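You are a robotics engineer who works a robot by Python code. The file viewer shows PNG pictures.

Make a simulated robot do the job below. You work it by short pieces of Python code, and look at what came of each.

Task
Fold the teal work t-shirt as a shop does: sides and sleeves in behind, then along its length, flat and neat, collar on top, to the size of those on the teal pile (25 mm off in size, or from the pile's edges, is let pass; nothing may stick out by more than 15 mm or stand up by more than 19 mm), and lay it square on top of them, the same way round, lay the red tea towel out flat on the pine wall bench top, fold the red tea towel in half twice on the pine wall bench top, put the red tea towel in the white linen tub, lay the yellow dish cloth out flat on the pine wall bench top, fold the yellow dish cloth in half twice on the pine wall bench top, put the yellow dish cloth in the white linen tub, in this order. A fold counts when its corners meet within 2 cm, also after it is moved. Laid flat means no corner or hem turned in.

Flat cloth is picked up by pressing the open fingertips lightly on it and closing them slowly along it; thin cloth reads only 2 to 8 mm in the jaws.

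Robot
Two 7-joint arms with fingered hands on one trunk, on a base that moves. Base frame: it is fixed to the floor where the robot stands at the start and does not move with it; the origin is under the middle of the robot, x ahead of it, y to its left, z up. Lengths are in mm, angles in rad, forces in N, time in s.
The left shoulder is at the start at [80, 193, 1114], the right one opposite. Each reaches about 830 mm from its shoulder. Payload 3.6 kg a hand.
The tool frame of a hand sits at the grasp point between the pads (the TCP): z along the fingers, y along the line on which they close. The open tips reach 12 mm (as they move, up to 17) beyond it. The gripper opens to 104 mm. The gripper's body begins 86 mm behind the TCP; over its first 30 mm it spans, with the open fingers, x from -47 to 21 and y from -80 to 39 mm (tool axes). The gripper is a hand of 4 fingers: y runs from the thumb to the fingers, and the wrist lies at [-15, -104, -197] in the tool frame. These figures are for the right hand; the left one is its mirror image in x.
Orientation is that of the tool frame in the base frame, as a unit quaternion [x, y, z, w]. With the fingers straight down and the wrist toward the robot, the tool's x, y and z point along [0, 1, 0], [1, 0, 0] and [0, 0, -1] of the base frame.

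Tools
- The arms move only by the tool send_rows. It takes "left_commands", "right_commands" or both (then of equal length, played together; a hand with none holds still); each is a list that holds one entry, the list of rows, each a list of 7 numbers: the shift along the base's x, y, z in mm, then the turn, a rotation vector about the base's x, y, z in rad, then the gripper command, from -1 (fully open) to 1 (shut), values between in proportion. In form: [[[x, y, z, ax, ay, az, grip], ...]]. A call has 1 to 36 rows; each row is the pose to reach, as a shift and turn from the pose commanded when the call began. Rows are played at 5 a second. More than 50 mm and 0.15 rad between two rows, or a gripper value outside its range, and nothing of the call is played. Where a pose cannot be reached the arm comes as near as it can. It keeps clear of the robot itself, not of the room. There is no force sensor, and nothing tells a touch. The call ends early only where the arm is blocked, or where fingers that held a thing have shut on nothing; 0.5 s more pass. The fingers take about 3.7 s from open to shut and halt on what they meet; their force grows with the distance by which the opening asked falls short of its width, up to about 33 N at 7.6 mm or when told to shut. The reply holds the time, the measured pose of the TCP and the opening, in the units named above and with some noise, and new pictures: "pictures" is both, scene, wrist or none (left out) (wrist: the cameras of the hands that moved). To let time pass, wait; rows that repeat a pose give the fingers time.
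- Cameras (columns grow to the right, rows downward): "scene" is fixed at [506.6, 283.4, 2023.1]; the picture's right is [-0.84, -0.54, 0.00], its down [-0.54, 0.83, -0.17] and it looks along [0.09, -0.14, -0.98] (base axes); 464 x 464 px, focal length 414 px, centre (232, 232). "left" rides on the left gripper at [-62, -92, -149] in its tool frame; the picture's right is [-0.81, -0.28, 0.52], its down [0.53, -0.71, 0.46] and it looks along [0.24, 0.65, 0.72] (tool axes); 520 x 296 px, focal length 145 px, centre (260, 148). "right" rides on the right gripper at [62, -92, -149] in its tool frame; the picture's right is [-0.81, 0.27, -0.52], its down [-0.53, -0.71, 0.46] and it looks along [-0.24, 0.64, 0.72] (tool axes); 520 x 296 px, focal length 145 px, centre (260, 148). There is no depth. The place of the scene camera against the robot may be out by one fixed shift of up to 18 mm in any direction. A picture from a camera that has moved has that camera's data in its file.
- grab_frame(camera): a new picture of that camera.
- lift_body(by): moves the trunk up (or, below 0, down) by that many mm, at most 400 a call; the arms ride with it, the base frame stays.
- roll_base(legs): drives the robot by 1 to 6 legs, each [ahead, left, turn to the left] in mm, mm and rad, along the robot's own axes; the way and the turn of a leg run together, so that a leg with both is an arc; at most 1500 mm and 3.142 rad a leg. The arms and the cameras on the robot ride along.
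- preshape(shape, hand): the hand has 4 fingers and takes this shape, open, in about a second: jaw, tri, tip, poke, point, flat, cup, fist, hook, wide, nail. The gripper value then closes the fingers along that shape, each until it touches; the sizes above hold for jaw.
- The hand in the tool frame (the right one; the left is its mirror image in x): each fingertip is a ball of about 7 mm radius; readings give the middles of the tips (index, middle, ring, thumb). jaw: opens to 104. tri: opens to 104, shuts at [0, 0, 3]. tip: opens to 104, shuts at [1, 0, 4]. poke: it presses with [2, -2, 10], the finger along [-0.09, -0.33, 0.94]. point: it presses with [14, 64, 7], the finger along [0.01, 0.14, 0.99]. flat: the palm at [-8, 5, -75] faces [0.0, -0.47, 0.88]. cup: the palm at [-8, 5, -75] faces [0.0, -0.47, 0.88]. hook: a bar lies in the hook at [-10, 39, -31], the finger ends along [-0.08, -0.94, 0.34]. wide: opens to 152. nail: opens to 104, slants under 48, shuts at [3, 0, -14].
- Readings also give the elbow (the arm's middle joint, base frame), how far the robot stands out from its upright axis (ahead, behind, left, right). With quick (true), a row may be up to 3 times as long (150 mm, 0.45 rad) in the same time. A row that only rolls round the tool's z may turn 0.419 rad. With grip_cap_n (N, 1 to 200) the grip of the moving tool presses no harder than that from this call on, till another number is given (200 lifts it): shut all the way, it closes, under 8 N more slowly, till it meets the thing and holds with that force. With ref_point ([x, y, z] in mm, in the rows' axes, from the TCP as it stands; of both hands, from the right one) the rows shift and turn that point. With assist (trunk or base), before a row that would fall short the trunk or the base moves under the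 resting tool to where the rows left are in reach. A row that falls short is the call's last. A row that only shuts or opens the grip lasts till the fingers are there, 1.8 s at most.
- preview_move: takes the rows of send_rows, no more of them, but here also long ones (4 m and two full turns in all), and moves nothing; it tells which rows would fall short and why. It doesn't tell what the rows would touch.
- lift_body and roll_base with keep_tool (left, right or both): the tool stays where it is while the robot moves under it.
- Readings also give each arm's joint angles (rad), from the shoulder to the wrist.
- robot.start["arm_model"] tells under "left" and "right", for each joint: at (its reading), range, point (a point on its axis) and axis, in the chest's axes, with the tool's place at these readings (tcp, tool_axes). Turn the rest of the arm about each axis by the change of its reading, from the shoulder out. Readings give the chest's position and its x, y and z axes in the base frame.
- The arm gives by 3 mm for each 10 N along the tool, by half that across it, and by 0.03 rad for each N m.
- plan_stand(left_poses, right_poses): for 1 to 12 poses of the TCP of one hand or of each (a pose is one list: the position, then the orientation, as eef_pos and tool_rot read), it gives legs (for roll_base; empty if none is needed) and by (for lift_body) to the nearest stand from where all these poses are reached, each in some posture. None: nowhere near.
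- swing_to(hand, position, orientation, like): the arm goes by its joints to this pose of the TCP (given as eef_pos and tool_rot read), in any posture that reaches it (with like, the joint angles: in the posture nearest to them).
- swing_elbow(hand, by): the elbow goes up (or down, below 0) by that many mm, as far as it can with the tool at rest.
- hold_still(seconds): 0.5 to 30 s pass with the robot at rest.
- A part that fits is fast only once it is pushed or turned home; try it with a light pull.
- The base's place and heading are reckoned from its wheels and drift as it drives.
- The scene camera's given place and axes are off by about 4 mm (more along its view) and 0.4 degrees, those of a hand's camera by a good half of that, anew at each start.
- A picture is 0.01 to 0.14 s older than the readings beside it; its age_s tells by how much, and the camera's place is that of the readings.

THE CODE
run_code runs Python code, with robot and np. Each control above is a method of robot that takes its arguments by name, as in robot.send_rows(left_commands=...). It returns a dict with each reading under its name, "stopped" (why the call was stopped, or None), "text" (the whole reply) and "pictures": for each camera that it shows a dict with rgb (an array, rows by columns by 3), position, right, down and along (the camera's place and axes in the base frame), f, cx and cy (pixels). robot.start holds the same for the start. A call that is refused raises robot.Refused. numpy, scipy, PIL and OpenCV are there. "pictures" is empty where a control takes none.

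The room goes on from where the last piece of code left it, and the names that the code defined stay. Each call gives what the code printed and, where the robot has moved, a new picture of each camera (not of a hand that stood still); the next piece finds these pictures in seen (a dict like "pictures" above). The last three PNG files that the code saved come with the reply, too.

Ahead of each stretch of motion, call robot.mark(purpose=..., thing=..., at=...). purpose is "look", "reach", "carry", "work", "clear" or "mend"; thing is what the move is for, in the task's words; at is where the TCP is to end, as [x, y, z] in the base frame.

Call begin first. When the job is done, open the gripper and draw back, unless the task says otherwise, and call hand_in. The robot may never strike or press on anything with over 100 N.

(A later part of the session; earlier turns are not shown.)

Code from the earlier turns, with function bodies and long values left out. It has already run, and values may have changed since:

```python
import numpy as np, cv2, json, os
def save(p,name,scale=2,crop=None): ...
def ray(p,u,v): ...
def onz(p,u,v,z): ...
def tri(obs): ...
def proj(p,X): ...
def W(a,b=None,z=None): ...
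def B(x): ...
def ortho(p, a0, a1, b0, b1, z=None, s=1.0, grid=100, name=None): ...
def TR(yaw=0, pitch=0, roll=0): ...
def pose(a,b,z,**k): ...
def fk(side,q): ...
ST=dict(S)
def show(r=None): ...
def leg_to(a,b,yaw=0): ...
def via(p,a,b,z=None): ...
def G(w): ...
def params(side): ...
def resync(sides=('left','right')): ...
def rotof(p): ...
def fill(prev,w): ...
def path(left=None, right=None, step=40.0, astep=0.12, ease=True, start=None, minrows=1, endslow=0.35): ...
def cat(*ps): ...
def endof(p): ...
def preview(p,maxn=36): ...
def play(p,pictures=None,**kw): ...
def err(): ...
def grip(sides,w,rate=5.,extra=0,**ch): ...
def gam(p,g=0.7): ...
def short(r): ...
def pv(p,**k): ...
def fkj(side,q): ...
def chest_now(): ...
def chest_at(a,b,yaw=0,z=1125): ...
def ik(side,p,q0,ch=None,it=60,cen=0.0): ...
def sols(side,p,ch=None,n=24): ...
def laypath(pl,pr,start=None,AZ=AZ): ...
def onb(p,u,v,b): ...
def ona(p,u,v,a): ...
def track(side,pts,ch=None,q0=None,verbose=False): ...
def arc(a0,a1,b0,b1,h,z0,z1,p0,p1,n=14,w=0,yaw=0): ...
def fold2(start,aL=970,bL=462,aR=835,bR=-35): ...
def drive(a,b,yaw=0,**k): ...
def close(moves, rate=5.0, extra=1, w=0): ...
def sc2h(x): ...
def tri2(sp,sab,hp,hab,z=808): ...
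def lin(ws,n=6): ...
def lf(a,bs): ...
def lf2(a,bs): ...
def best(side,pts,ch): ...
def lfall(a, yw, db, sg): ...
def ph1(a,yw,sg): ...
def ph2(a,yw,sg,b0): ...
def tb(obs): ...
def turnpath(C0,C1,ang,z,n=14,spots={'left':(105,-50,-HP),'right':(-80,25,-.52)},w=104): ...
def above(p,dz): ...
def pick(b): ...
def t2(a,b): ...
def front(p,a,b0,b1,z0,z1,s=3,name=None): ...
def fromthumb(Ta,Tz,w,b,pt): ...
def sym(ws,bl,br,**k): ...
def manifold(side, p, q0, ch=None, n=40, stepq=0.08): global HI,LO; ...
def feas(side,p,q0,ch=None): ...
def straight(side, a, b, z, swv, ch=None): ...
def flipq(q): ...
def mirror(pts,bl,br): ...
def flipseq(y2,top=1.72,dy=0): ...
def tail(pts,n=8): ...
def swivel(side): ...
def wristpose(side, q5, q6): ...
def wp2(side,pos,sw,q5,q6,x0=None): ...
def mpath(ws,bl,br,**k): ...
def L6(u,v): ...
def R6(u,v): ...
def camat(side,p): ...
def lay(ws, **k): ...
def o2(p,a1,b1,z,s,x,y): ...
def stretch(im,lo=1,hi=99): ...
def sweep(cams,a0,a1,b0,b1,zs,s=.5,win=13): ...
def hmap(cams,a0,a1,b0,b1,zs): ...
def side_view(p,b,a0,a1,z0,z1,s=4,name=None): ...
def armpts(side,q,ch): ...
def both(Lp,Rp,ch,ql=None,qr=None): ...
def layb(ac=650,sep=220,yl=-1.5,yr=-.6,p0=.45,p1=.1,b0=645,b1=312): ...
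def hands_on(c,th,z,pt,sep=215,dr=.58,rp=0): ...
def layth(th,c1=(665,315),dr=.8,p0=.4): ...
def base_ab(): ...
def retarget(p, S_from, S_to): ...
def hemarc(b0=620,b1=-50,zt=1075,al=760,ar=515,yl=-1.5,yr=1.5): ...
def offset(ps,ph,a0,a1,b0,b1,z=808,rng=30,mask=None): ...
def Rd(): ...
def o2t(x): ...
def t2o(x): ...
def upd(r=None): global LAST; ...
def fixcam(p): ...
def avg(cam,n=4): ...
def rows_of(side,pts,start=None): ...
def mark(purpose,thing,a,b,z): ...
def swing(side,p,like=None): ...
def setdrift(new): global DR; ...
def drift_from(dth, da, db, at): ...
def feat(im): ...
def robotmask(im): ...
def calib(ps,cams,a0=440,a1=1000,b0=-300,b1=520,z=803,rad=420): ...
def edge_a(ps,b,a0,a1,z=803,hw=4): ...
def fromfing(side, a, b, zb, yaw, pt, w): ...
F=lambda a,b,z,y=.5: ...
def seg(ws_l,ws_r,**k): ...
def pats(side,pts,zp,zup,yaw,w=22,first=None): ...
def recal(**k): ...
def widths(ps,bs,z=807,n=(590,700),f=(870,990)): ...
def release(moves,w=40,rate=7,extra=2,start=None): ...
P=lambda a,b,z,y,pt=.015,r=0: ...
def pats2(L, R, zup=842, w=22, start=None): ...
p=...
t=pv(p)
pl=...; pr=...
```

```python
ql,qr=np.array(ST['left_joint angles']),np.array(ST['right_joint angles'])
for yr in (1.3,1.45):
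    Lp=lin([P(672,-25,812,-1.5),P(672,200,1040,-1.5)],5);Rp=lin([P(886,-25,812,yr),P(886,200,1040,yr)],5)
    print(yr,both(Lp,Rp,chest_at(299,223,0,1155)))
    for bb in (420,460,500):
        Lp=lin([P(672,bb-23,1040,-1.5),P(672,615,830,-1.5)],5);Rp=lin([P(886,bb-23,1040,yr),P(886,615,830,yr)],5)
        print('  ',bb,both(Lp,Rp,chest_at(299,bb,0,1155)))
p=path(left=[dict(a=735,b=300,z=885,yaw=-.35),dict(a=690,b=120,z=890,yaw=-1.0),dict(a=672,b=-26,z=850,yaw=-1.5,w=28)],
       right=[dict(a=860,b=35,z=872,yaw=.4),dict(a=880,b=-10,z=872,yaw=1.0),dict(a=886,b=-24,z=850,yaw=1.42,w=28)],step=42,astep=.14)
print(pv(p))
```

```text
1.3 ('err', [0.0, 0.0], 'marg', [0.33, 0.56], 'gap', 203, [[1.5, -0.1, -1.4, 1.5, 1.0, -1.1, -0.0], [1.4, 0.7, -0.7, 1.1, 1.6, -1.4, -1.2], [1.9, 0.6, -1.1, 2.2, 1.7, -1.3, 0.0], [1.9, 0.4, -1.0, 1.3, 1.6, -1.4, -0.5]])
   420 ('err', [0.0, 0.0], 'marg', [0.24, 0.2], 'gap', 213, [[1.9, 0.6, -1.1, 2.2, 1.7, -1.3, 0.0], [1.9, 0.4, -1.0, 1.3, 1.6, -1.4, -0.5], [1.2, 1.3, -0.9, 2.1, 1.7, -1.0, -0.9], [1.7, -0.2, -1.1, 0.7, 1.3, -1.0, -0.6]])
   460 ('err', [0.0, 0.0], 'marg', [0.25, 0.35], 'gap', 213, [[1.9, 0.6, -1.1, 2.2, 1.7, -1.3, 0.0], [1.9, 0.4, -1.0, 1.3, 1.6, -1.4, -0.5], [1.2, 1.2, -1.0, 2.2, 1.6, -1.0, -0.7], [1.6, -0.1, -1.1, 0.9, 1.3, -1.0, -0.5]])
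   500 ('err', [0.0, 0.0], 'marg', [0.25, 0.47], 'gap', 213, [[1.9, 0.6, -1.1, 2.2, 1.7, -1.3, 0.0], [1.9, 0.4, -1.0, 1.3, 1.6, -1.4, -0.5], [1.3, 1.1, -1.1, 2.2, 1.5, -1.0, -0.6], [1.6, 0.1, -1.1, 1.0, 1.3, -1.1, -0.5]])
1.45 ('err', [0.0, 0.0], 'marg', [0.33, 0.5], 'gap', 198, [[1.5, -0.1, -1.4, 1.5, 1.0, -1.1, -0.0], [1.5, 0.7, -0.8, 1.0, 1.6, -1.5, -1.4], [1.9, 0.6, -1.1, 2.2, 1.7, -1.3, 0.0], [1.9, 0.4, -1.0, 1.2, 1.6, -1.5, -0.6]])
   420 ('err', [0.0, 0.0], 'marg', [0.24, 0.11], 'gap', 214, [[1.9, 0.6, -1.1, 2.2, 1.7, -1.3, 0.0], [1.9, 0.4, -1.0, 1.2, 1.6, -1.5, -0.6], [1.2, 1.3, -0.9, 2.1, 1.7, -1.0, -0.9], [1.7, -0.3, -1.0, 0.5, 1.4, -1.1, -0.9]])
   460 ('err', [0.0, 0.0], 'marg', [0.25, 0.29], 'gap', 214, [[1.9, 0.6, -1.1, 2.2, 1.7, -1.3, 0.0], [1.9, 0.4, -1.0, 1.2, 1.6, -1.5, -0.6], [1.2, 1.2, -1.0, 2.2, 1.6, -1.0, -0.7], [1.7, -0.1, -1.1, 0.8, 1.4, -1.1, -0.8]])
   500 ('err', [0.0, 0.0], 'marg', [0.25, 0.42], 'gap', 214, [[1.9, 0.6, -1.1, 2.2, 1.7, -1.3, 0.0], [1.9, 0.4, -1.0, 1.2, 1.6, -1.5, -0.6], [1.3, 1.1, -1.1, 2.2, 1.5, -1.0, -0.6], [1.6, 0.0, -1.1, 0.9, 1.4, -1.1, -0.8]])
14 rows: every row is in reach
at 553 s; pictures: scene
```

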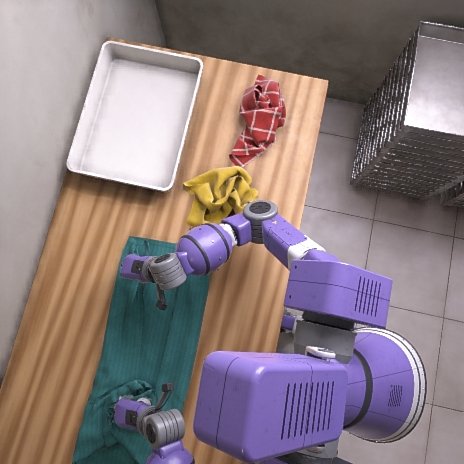

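```python
mark('reach','teal work t-shirt',886,-24,850)
play(p); show()
pl=avg('left',4); pr=avg('right',4); ortho(pl,620,820,-100,100,806,4,20,'o2.png'); ortho(pr,760,960,-100,100,806,4,20,'o3.png')
```

```text
left abz [671.7 -25.7 850.2] w 27.0 y [0.08, -1.0, 0.02] z [-0.0, -0.02, -1.0] q [1.7, -0.03, -1.5, 1.61, 1.1, -1.01, 0.14] elb [ 665.1  371.6 1029. ]
right abz [886.4 -24.  850.5] w 27.3 y [0.15, 0.99, 0.02] z [0.01, 0.02, -1.0] q [1.46, 0.64, -0.6, 1.09, 1.5, -1.55, -1.24] elb [ 597.4 -147.4 1009. ]
base ab [299.3 222.7] head -0.004 chest [ 358.3  218.4 1154.7] travel [-379.0, 157.0] t 556.7 stopped None
at 557 s; pictures: scene, right, left, o2.png, o3.png
```

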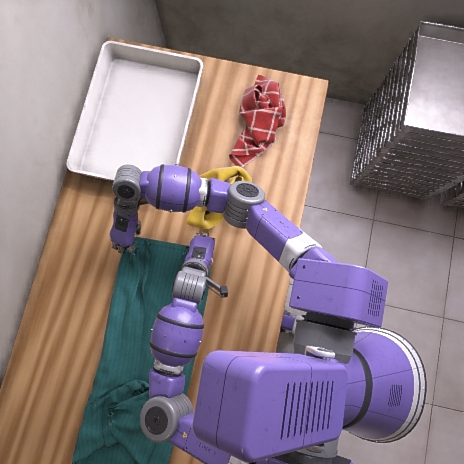

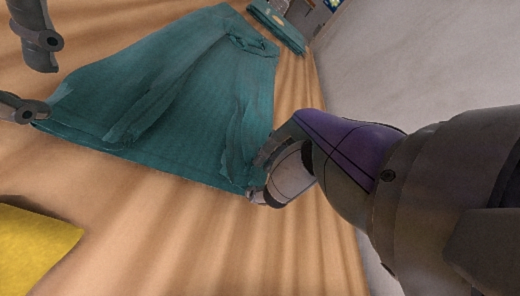

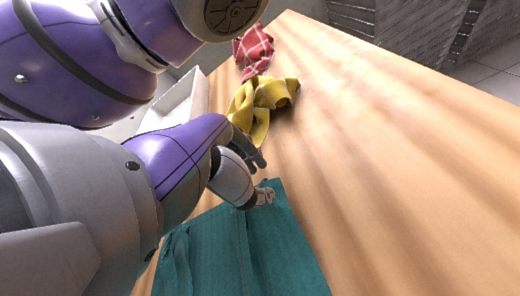

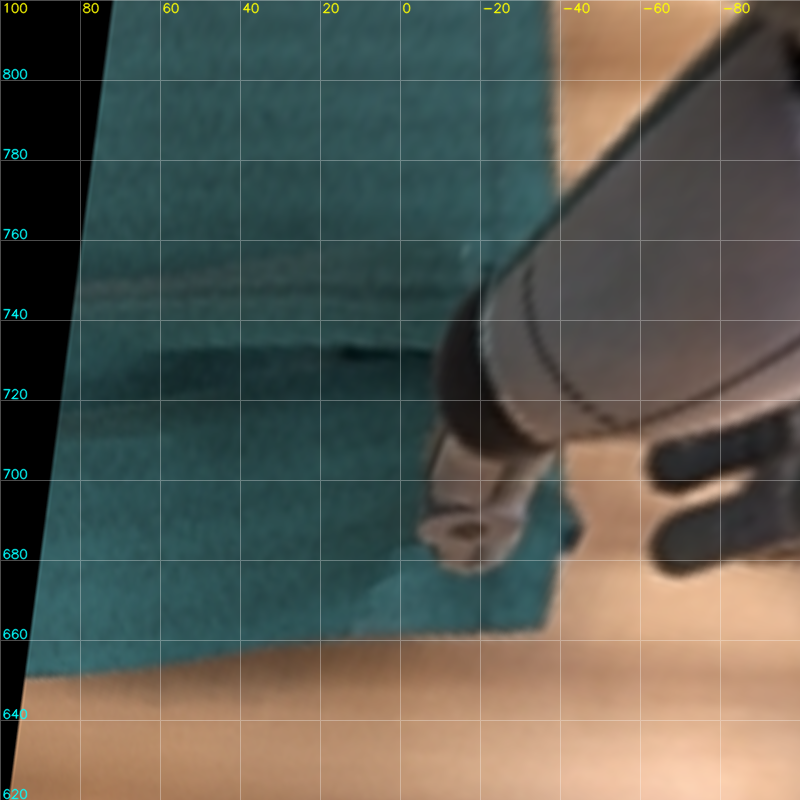

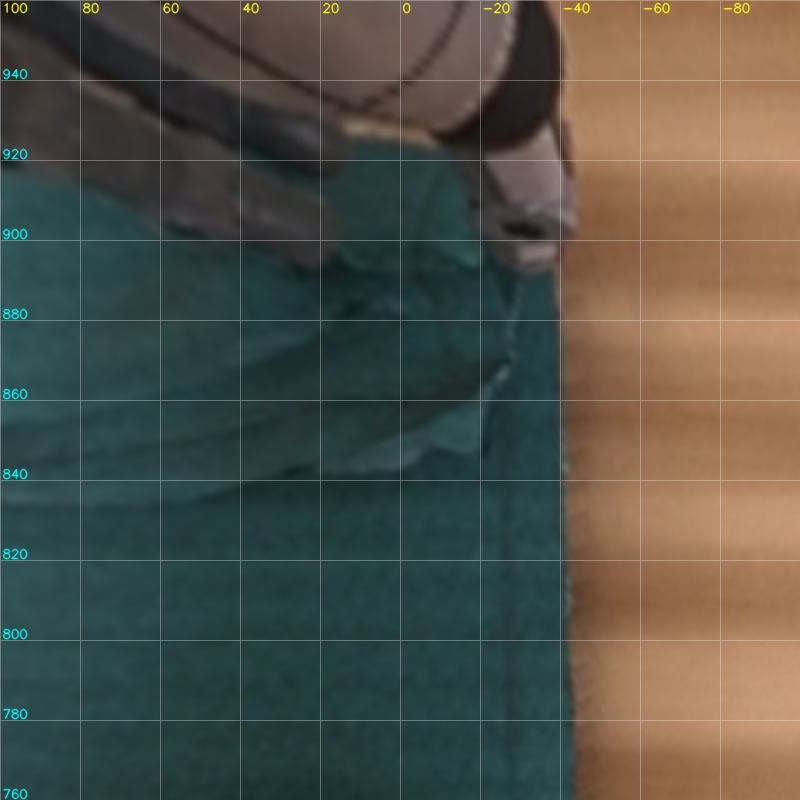

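```python
p1=path(left=[dict(a=677,b=-11,z=832,w=28),dict(z=812.3)],right=[dict(a=889,b=-12,z=832,w=28,pitch=.06),dict(z=812.8)],step=18)
play(p1); play(close({'left':dict(a=676,b=0),'right':dict(a=890.5,b=-1)},rate=5,extra=1),grip_cap_n=20); show()
mark('work','teal work t-shirt',890,200,1020)
play(path(left=[dict(b=55,z=872)],right=[dict(b=55,z=872,pitch=.015)],step=25)); show()
pl=avg('left',4); pr=avg('right',4); save(pl,'l.png',2); save(pr,'r.png',2)
```

```text
left abz [676.1  -0.9 814.8] w 5.7 y [0.08, -1.0, 0.02] z [-0.0, -0.02, -1.0] q [1.64, 0.05, -1.53, 1.64, 1.06, -0.96, 0.1] elb [ 658.3  396.  1009. ]
right abz [890.3  -1.  814.7] w 8.6 y [0.15, 0.99, 0.06] z [0.01, 0.06, -1.0] q [1.41, 0.58, -0.6, 1.03, 1.49, -1.48, -1.29] elb [ 598.1 -131.9  993. ]
base ab [299.3 222.7] head -0.004 chest [ 357.7  218.5 1154.8] travel [-379.0, 157.0] t 560.2 stopped None
left abz [676.2  55.6 872.6] w 4.2 y [0.08, -1.0, 0.01] z [-0.0, -0.01, -1.0] q [1.74, 0.23, -1.46, 1.88, 1.16, -1.05, 0.14] elb [ 668.7  451.5 1040. ]
right abz [890.1  54.7 872.7] w 6.0 y [0.15, 0.99, 0.01] z [0.0, 0.01, -1.0] q [1.49, 0.55, -0.66, 1.22, 1.45, -1.52, -1.03] elb [ 614.8 -122.5 1008. ]
base ab [299.3 222.7] head -0.004 chest [ 358.2  218.5 1154.7] travel [-379.0, 157.0] t 561.7 stopped None
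at 562 s; pictures: scene, right, left, l.png, r.png
```

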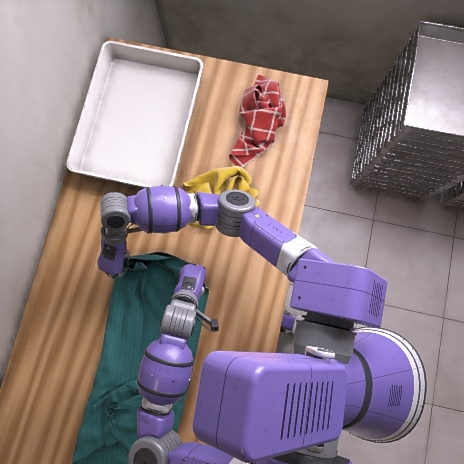

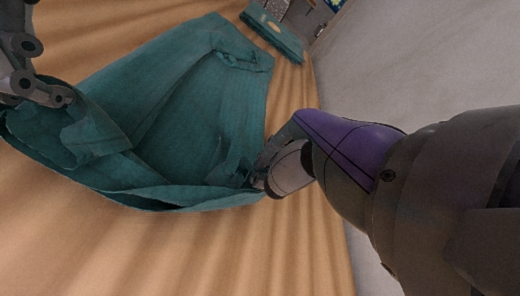

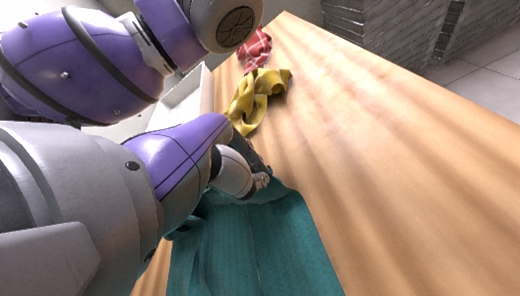

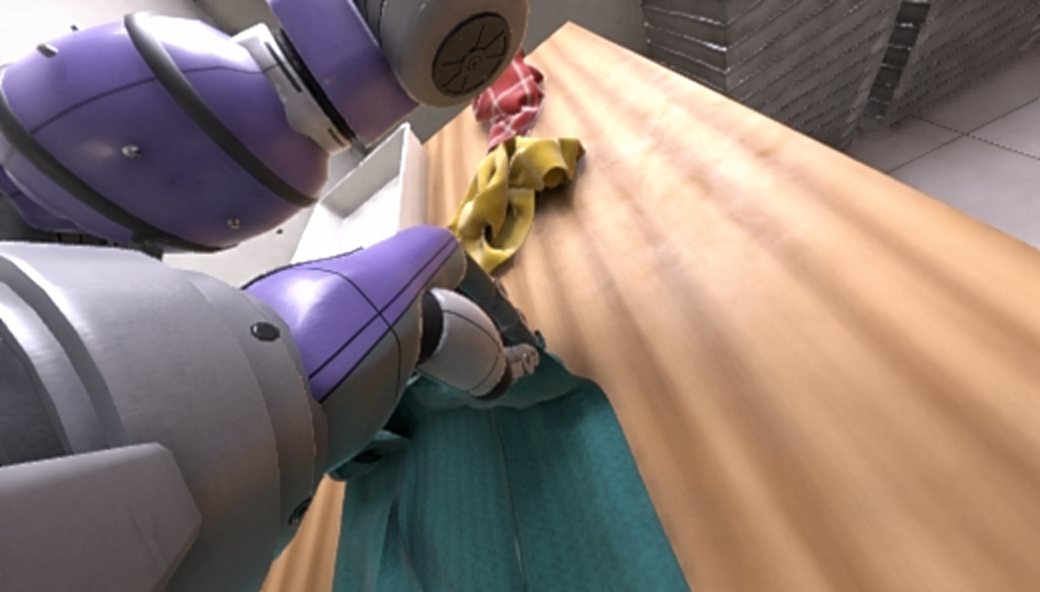

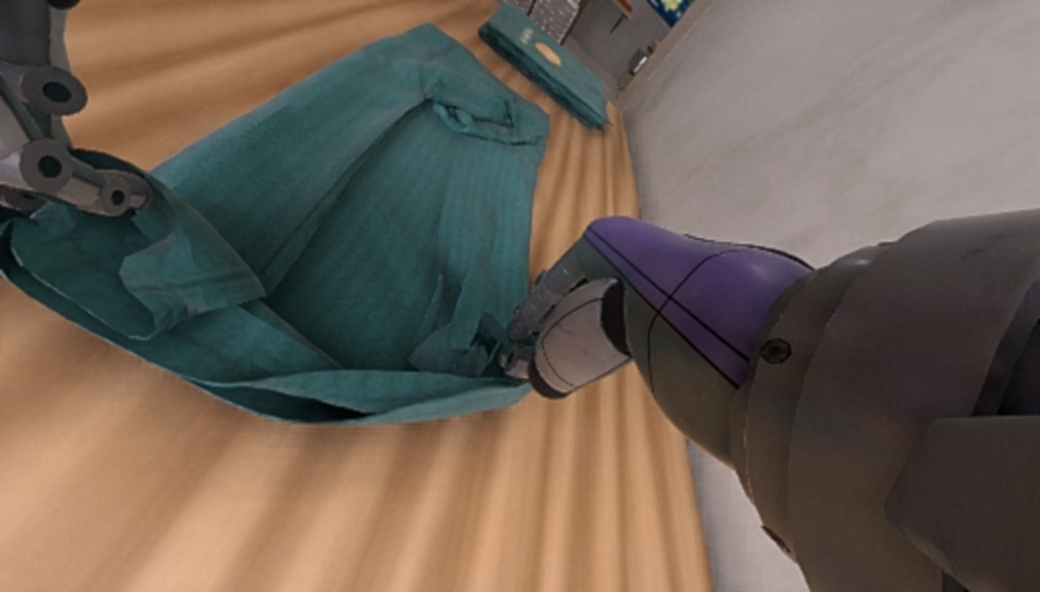

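```python
p=path(left=[dict(a=673,b=120,z=938),dict(a=672,b=188,z=1006)],right=[dict(a=892,b=120,z=938),dict(a=892,b=188,z=1006)],step=34,endslow=.6)
print(pv(p)); play(p)
mark('work','teal work t-shirt',890,390,1006)
drive(299,425,-0.004); show()
ps,pl,pr=recal(b0=-100); show()
ortho(pr,600,960,400,760,806,2.4,20,'o2.png'); save(pr,'r.png',2); save(pl,'l.png',2)
```

```text
7 rows: every row is in reach
left abz [ 670.7  398.7 1006. ] w 3.9 y [0.08, -1.0, 0.01] z [-0.0, -0.01, -1.0] q [1.92, 0.62, -1.19, 2.18, 1.59, -1.22, 0.06] elb [ 642.5  779.1 1113. ]
right abz [ 890.8  398.9 1005.9] w 6.0 y [0.15, 0.99, 0.02] z [0.0, 0.02, -1.0] q [1.75, 0.3, -0.71, 1.24, 1.4, -1.62, -0.67] elb [ 668.2  161.8 1067. ]
base ab [299.3 424.1] head -0.004 chest [ 357.   428.4 1156.2] travel [-380.0, 156.0] t 567.0 stopped None
drift [ 0.   4.9 22.4] fit 0.372
left abz [ 666.6  376.6 1006. ] w 3.9 y [0.07, -1.0, 0.01] z [-0.0, -0.01, -1.0] q [1.92, 0.62, -1.19, 2.18, 1.59, -1.22, 0.06] elb [ 640.3  757.1 1113. ]
right abz [ 886.7  375.7 1005.9] w 6.0 y [0.15, 0.99, 0.02] z [0.0, 0.02, -1.0] q [1.75, 0.3, -0.71, 1.24, 1.4, -1.62, -0.67] elb [ 663.   139.7 1067. ]
base ab [295.3 403.8] head -0.009 chest [ 353.   407.8 1156.2] travel [-380.0, 156.0] t 567.0 stopped None
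at 568 s; pictures: scene, right, left, o2.png, r.png, l.png
```

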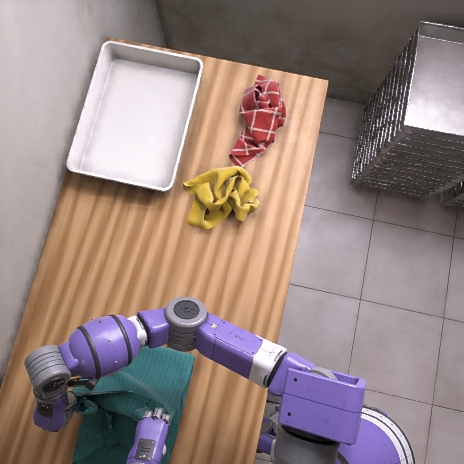

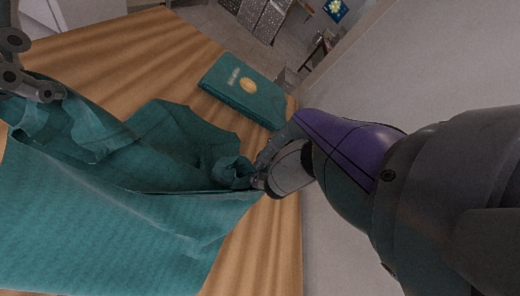

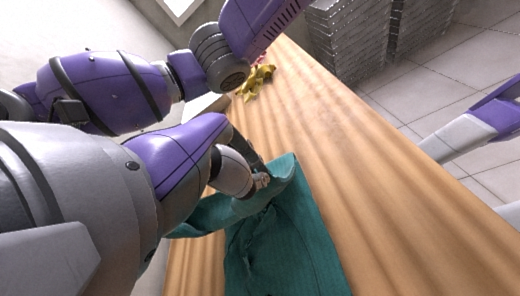

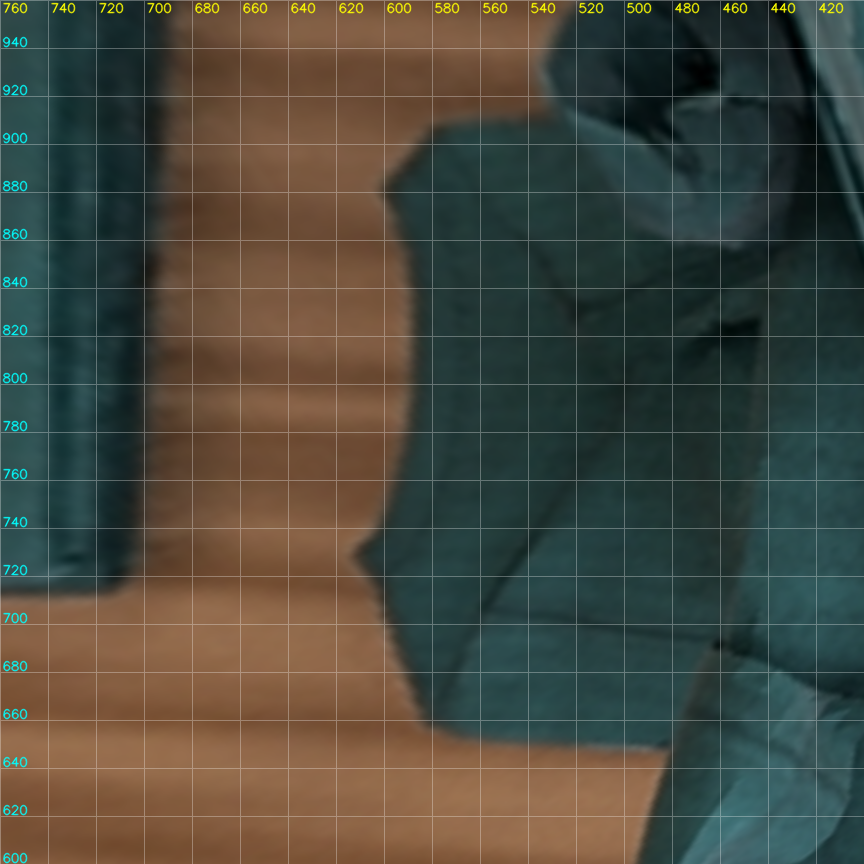

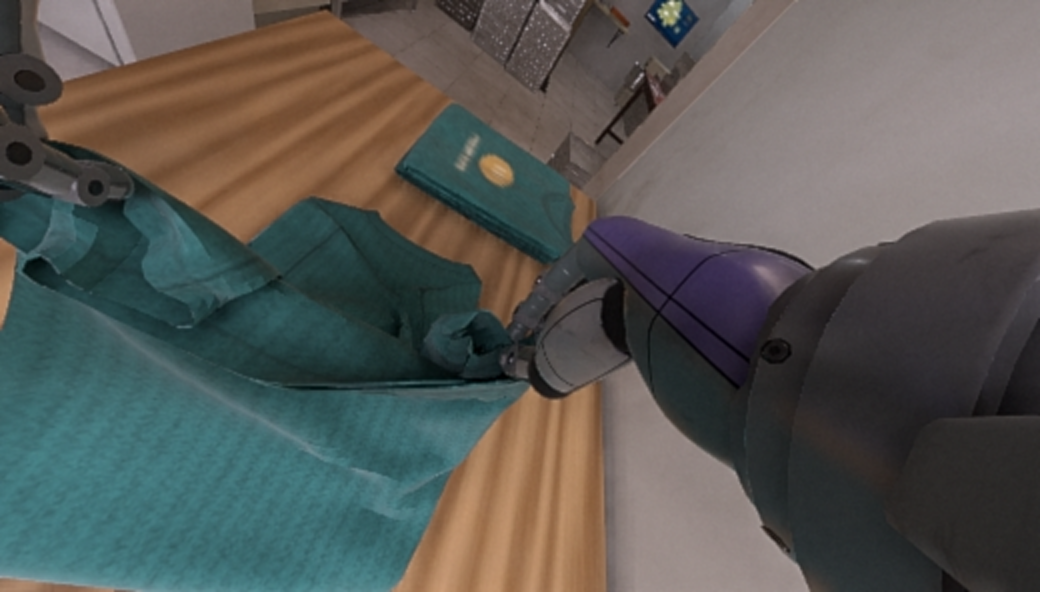

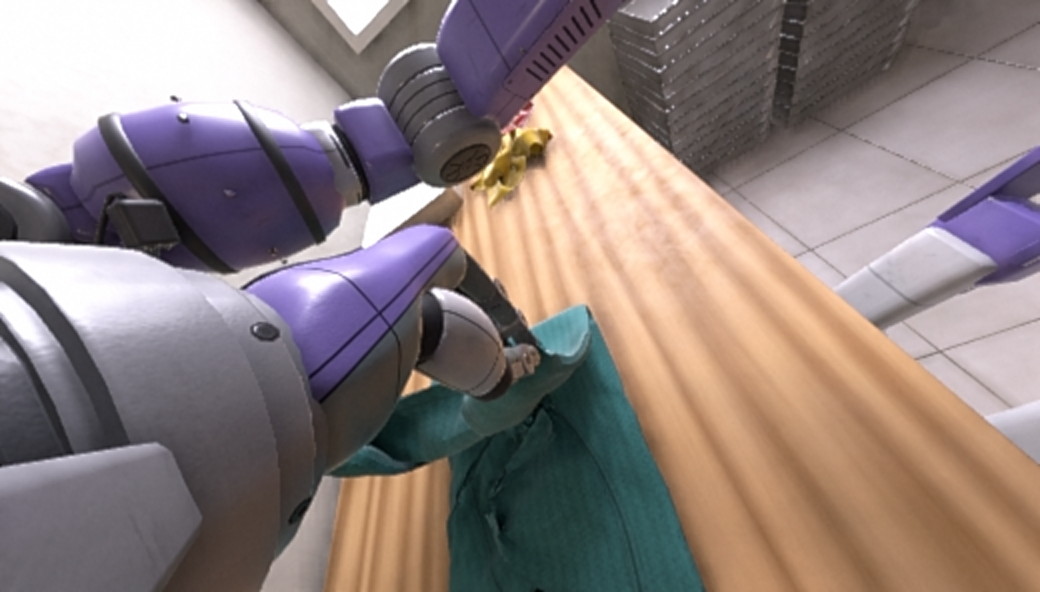

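```python
ortho(ps,560,1000,150,660,807,1.8,20,'o.png')
ortho(pl,560,1000,150,660,807,1.8,20,'o2.png')
```

```text
at 568 s; pictures: o.png, o2.png
```

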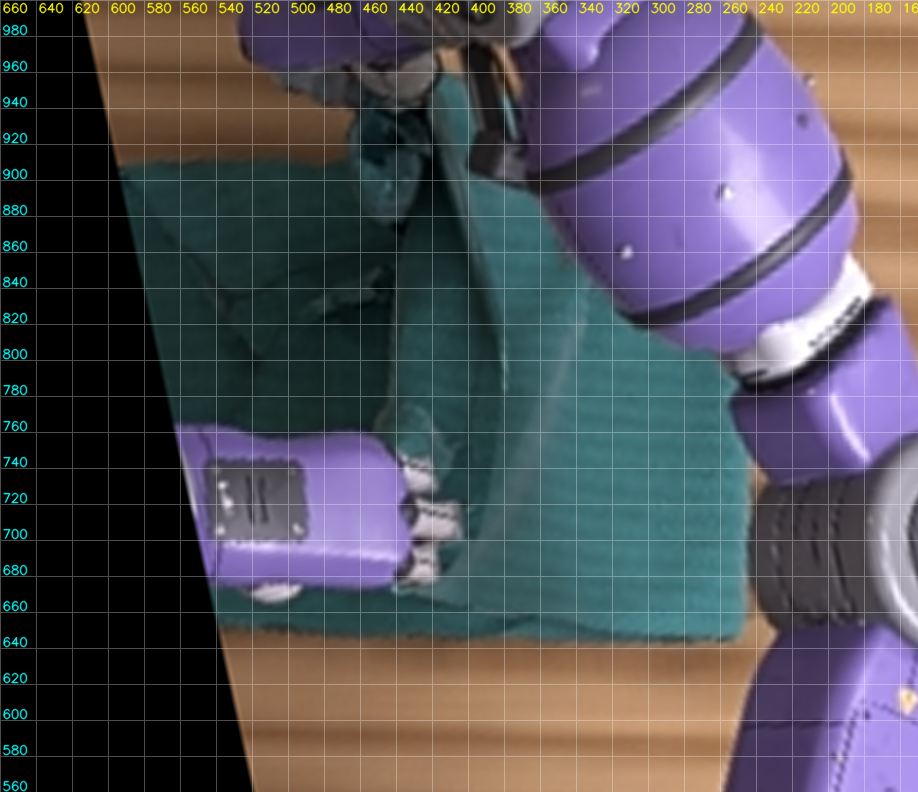

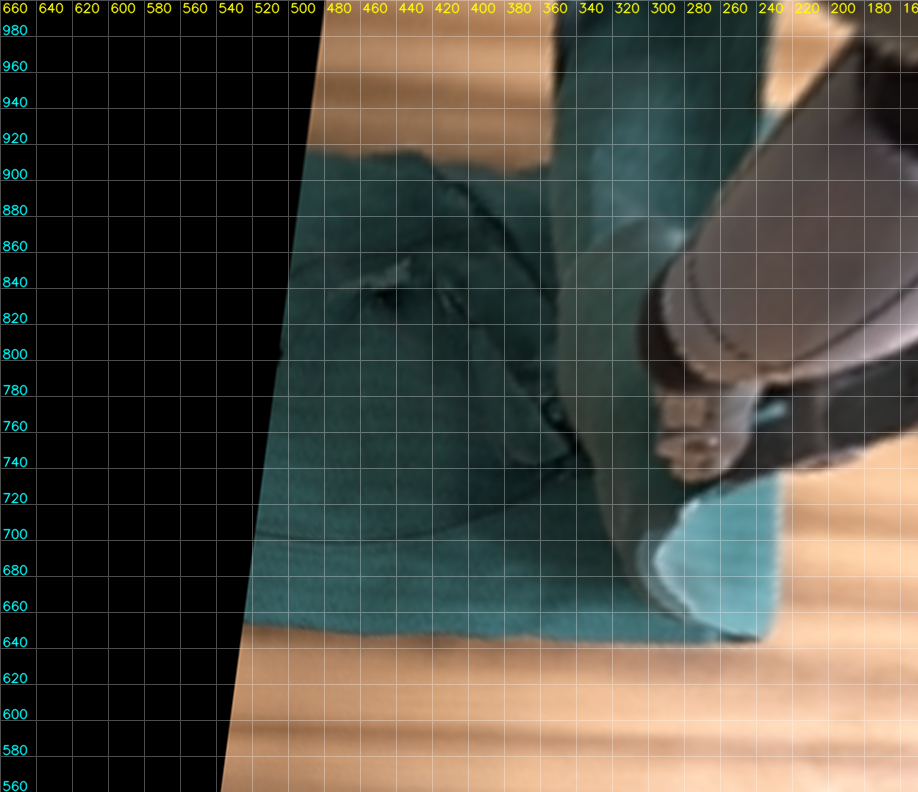

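```python
setdrift(drift_from(0,0,-16,(720,300))); show()
mark('work','teal work t-shirt',886,570,834)
p=path(left=[dict(a=669,b=455,z=946),dict(a=670,b=515,z=887),dict(a=671,b=570,z=834)],right=[dict(a=886,b=455,z=946),dict(a=885,b=515,z=887),dict(a=884,b=570,z=836)],step=28)
t=pv(p); print(t)
if 'every row' in t:
    play(p); show()
    ps=avg('scene',4); pl=avg('left',4); pr=avg('right',4)
    ortho(ps,560,1000,200,700,812,1.8,20,'o.png'); save(pr,'r.png',2); save(pl,'l.png',2)
```

```text
left abz [ 666.6  392.6 1006. ] w 3.9 y [0.07, -1.0, 0.01] z [-0.0, -0.01, -1.0] q [1.92, 0.62, -1.19, 2.18, 1.59, -1.22, 0.06] elb [ 640.3  773.1 1113. ]
right abz [ 886.7  391.7 1005.9] w 6.0 y [0.15, 0.99, 0.02] z [0.0, 0.02, -1.0] q [1.75, 0.3, -0.71, 1.24, 1.4, -1.62, -0.67] elb [ 663.   155.7 1067. ]
base ab [295.3 419.8] head -0.009 chest [ 353.   423.8 1156.2] travel [-380.0, 156.0] t 567.0 stopped None
11 rows: every row is in reach
left abz [670.6 570.1 833.8] w 3.6 y [0.07, -1.0, 0.01] z [-0.0, -0.01, -1.0] q [1.47, 1.2, -1.28, 2.16, 1.64, -0.91, -0.7] elb [ 492.1  896.1 1072. ]
right abz [883.3 569.8 836.3] w 6.0 y [0.15, 0.99, 0.02] z [-0.0, 0.02, -1.0] q [1.65, -0.09, -1.03, 0.82, 1.3, -1.14, -0.75] elb [ 654.6  281.5 1029. ]
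base ab [295.3 419.9] head -0.009 chest [ 353.   423.6 1156.4] travel [-380.0, 156.0] t 570.4 stopped None
at 571 s; pictures: scene, right, left, o.png, r.png, l.png
```

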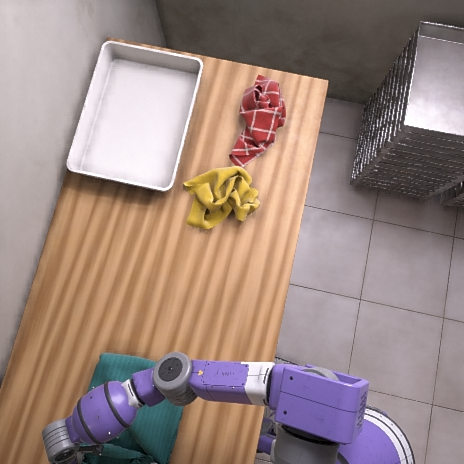

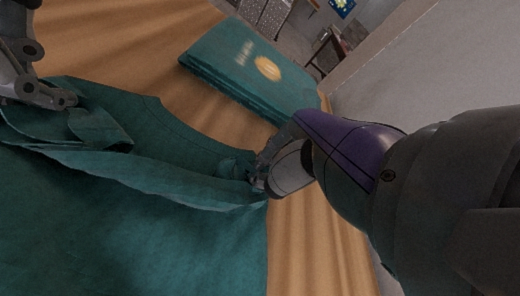

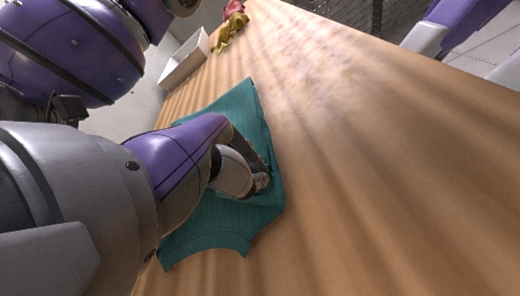

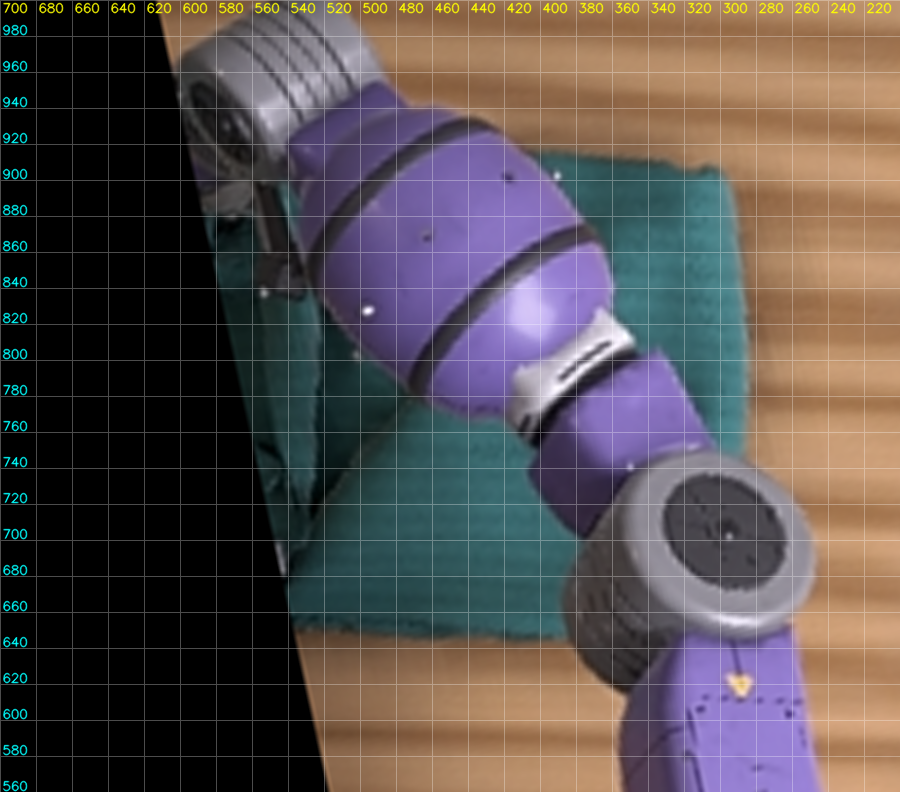

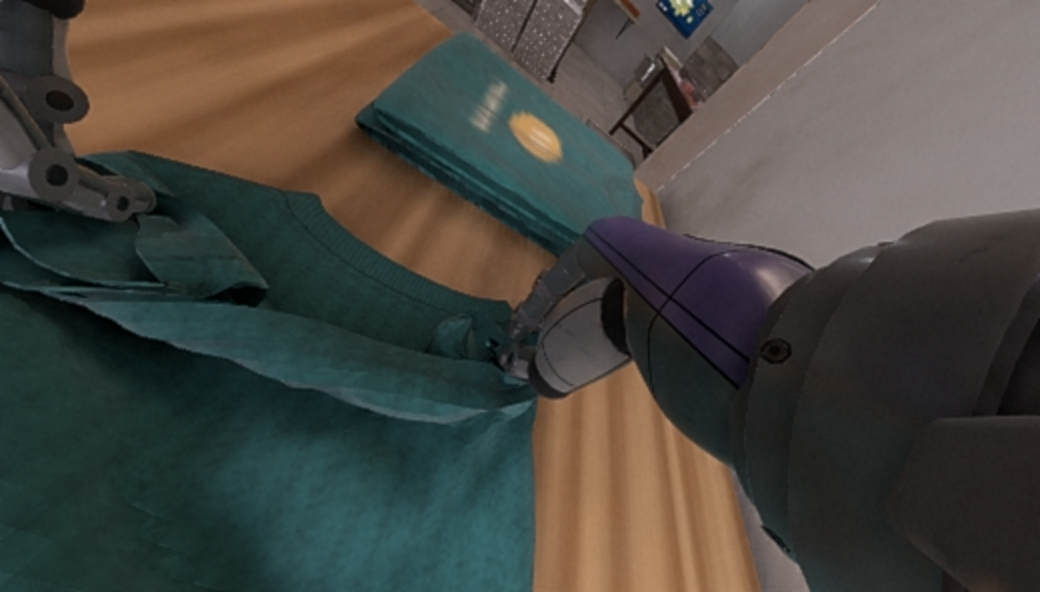

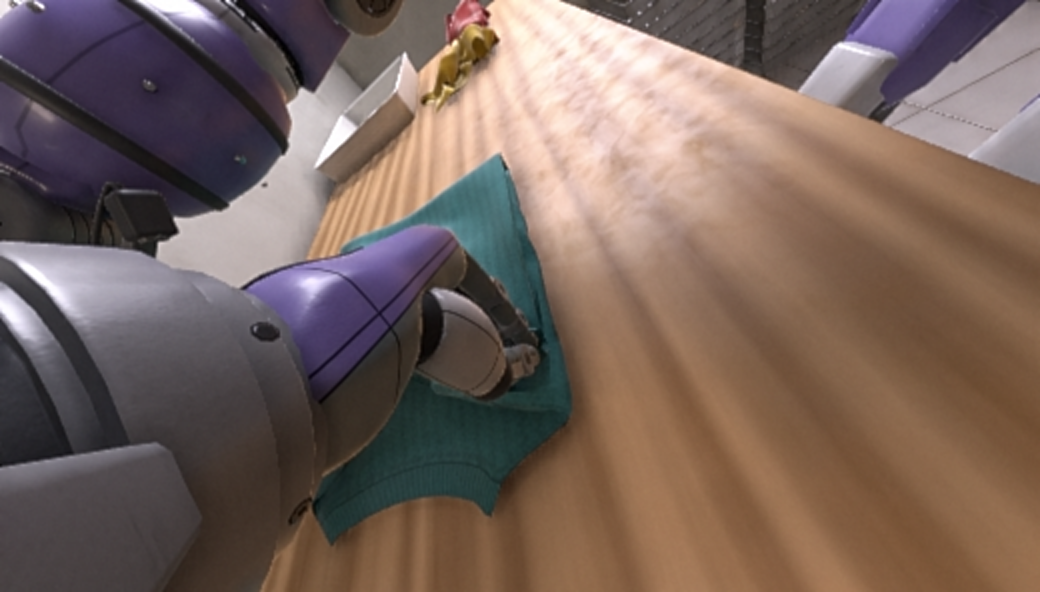

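```python
mark('work','teal work t-shirt',884,625,832)
p1=release({'left':dict(b=584,z=831),'right':dict(b=584,a=886,z=833)},w=34,extra=1)
p2=path(left=[dict(b=612,z=829),dict(b=638,z=830),dict(b=640,z=875)],right=[dict(b=612,z=831),dict(b=638,z=832),dict(b=636,z=878)],start=endof(p1),step=18)
p=cat(p1,p2); t=pv(p); print(t)
```

```text
14 rows: right hand would fall short: row 10 (row 10: joint 2 at its end (1 is at the shoulder); short by 6.0 mm and 0.0 rad; another posture of the arm reaches the last pose; with assist the robot looks for a place from which the rows are
at 571 s; pictures: scene
```

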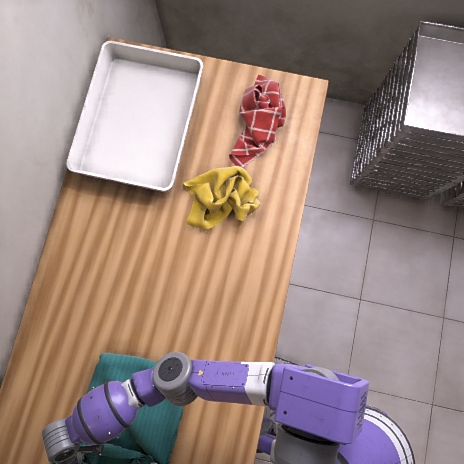

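```python
p1=release({'left':dict(b=584,z=831),'right':dict(b=584,a=886,z=836,pitch=.15)},w=34,extra=1)
p2=path(left=[dict(b=612,z=829),dict(b=638,z=830),dict(b=636,z=878)],right=[dict(b=612,z=835.5,pitch=.22,yaw=1.35),dict(b=638,z=837,pitch=.25,yaw=1.3),dict(b=622,z=885,yaw=1.25)],start=endof(p1),step=18)
p=cat(p1,p2); t=pv(p); print(t)
if 'every row' in t:
    play(p); show()
    ps=avg('scene',4); pl=avg('left',4); pr=avg('right',4)
    ortho(pr,600,960,440,720,812,3,20,'o.png'); save(pr,'r.png',2); save(pl,'l.png',2)
```

```text
14 rows: every row is in reach
left abz [671.  635.6 878.2] w 32.2 y [0.07, -1.0, 0.01] z [-0.0, -0.01, -1.0] q [1.5, 1.38, -1.18, 2.14, 1.89, -1.02, -0.92] elb [ 449.6  917.3 1109. ]
right abz [886.3 621.5 885.1] w 33.5 y [0.3, 0.92, 0.25] z [0.08, 0.23, -0.97] q [1.82, 0.02, -1.44, 1.03, 1.6, -0.69, -0.42] elb [ 671.8  250.6 1068. ]
base ab [295.3 419.9] head -0.009 chest [ 352.8  423.6 1156.9] travel [-380.0, 156.0] t 573.7 stopped None
at 574 s; pictures: scene, right, left, o.png, r.png, l.png
```

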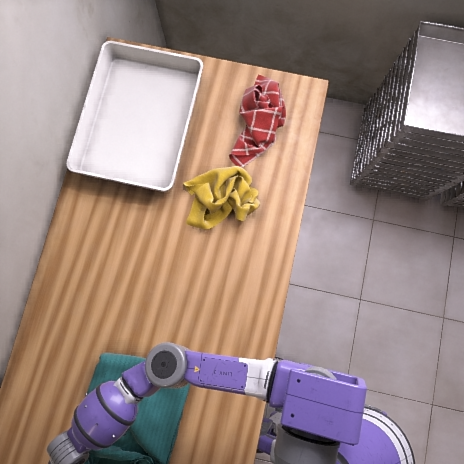

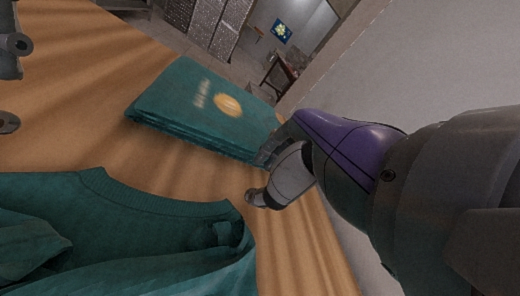

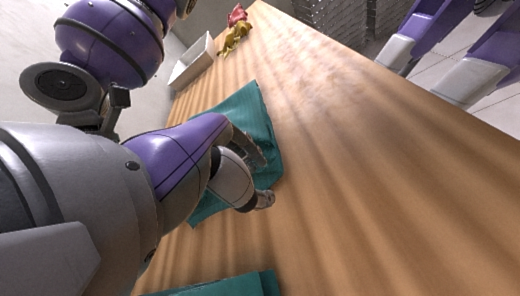

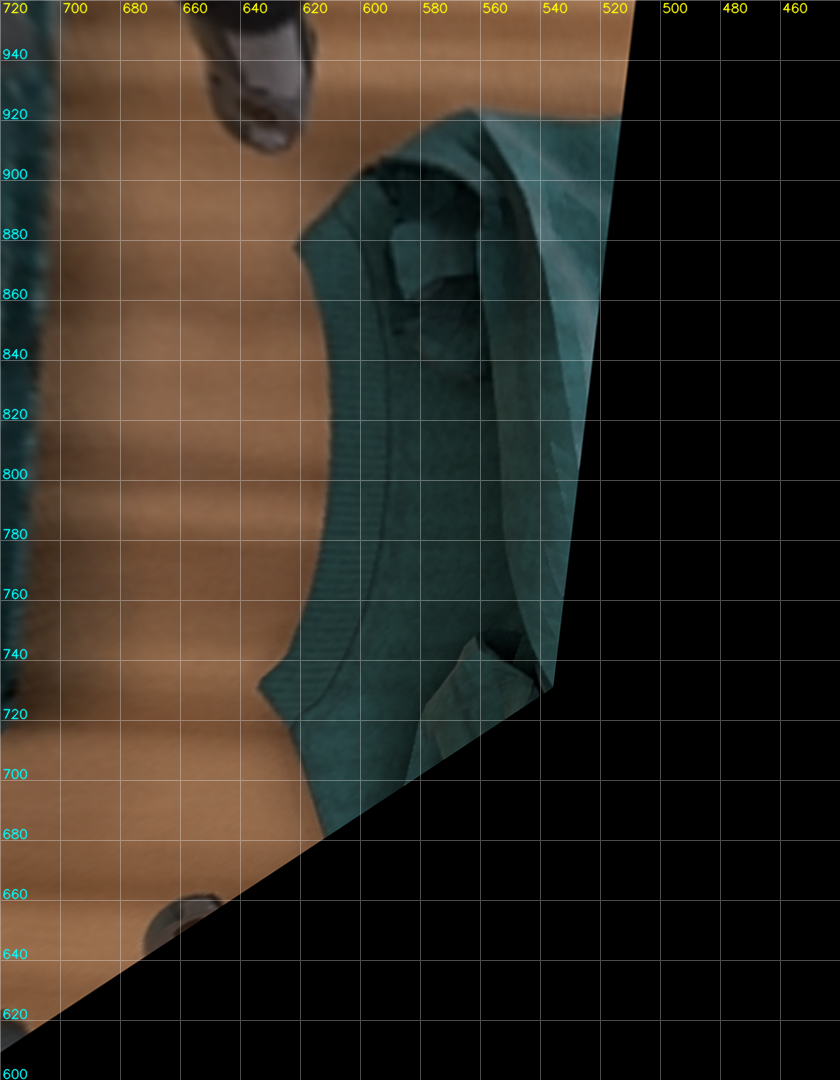

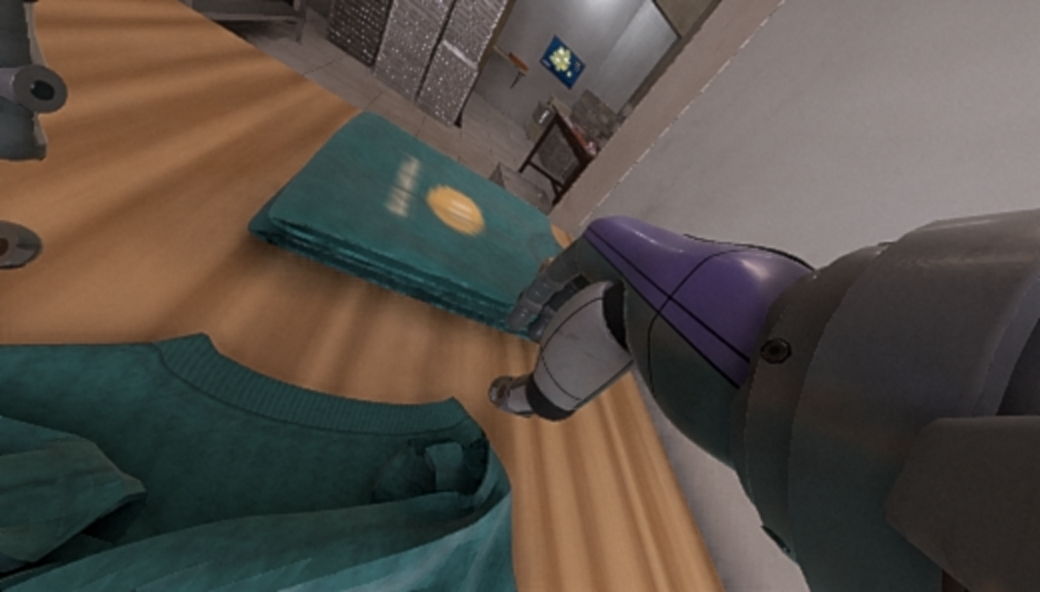

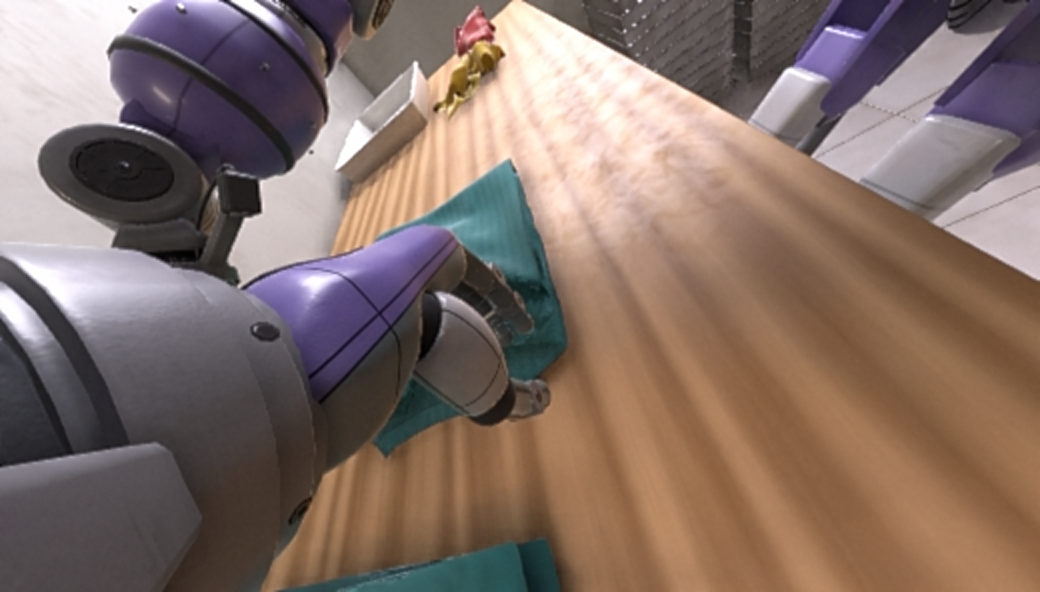

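```python
mark('reach','teal work t-shirt',800,470,895)
p=path(left=[dict(a=640,b=650,z=925,yaw=-1.1)],right=[dict(a=850,b=560,z=905,pitch=.1),dict(a=815,b=465,z=897,yaw=1.35,pitch=.015)],step=36) if False else path(left=[dict(a=655,b=645,z=905,yaw=-1.3),dict(a=630,b=650,z=925,yaw=-1.1)],right=[dict(a=855,b=560,z=905,pitch=.12),dict(a=825,b=465,z=897,yaw=1.35,pitch=.015)],step=36)
t=pv(p); print(t)
if 'every row' in t:
    play(p); show()
    ps=avg('scene',4); pl=avg('left',4); pr=avg('right',4)
    ortho(pr,600,960,400,680,815,3,20,'o.png'); save(pr,'r.png',2); save(pl,'l.png',2)
```

```text
7 rows: every row is in reach
left abz [629.8 649.4 924.9] w 32.2 y [0.45, -0.89, 0.01] z [0.0, -0.01, -1.0] q [1.52, 1.69, -1.14, 2.44, 1.79, -0.82, -0.45] elb [ 371.4  929.2 1162. ]
right abz [825.1 464.5 897.1] w 33.5 y [0.22, 0.98, 0.01] z [0.01, 0.01, -1.0] q [1.93, 0.46, -1.51, 1.56, 1.62, -0.92, -0.33] elb [ 657.2  115.5 1101. ]
base ab [295.3 419.9] head -0.009 chest [ 353.   423.7 1155.8] travel [-380.0, 156.0] t 575.5 stopped None
at 576 s; pictures: scene, right, left, o.png, r.png, l.png
```

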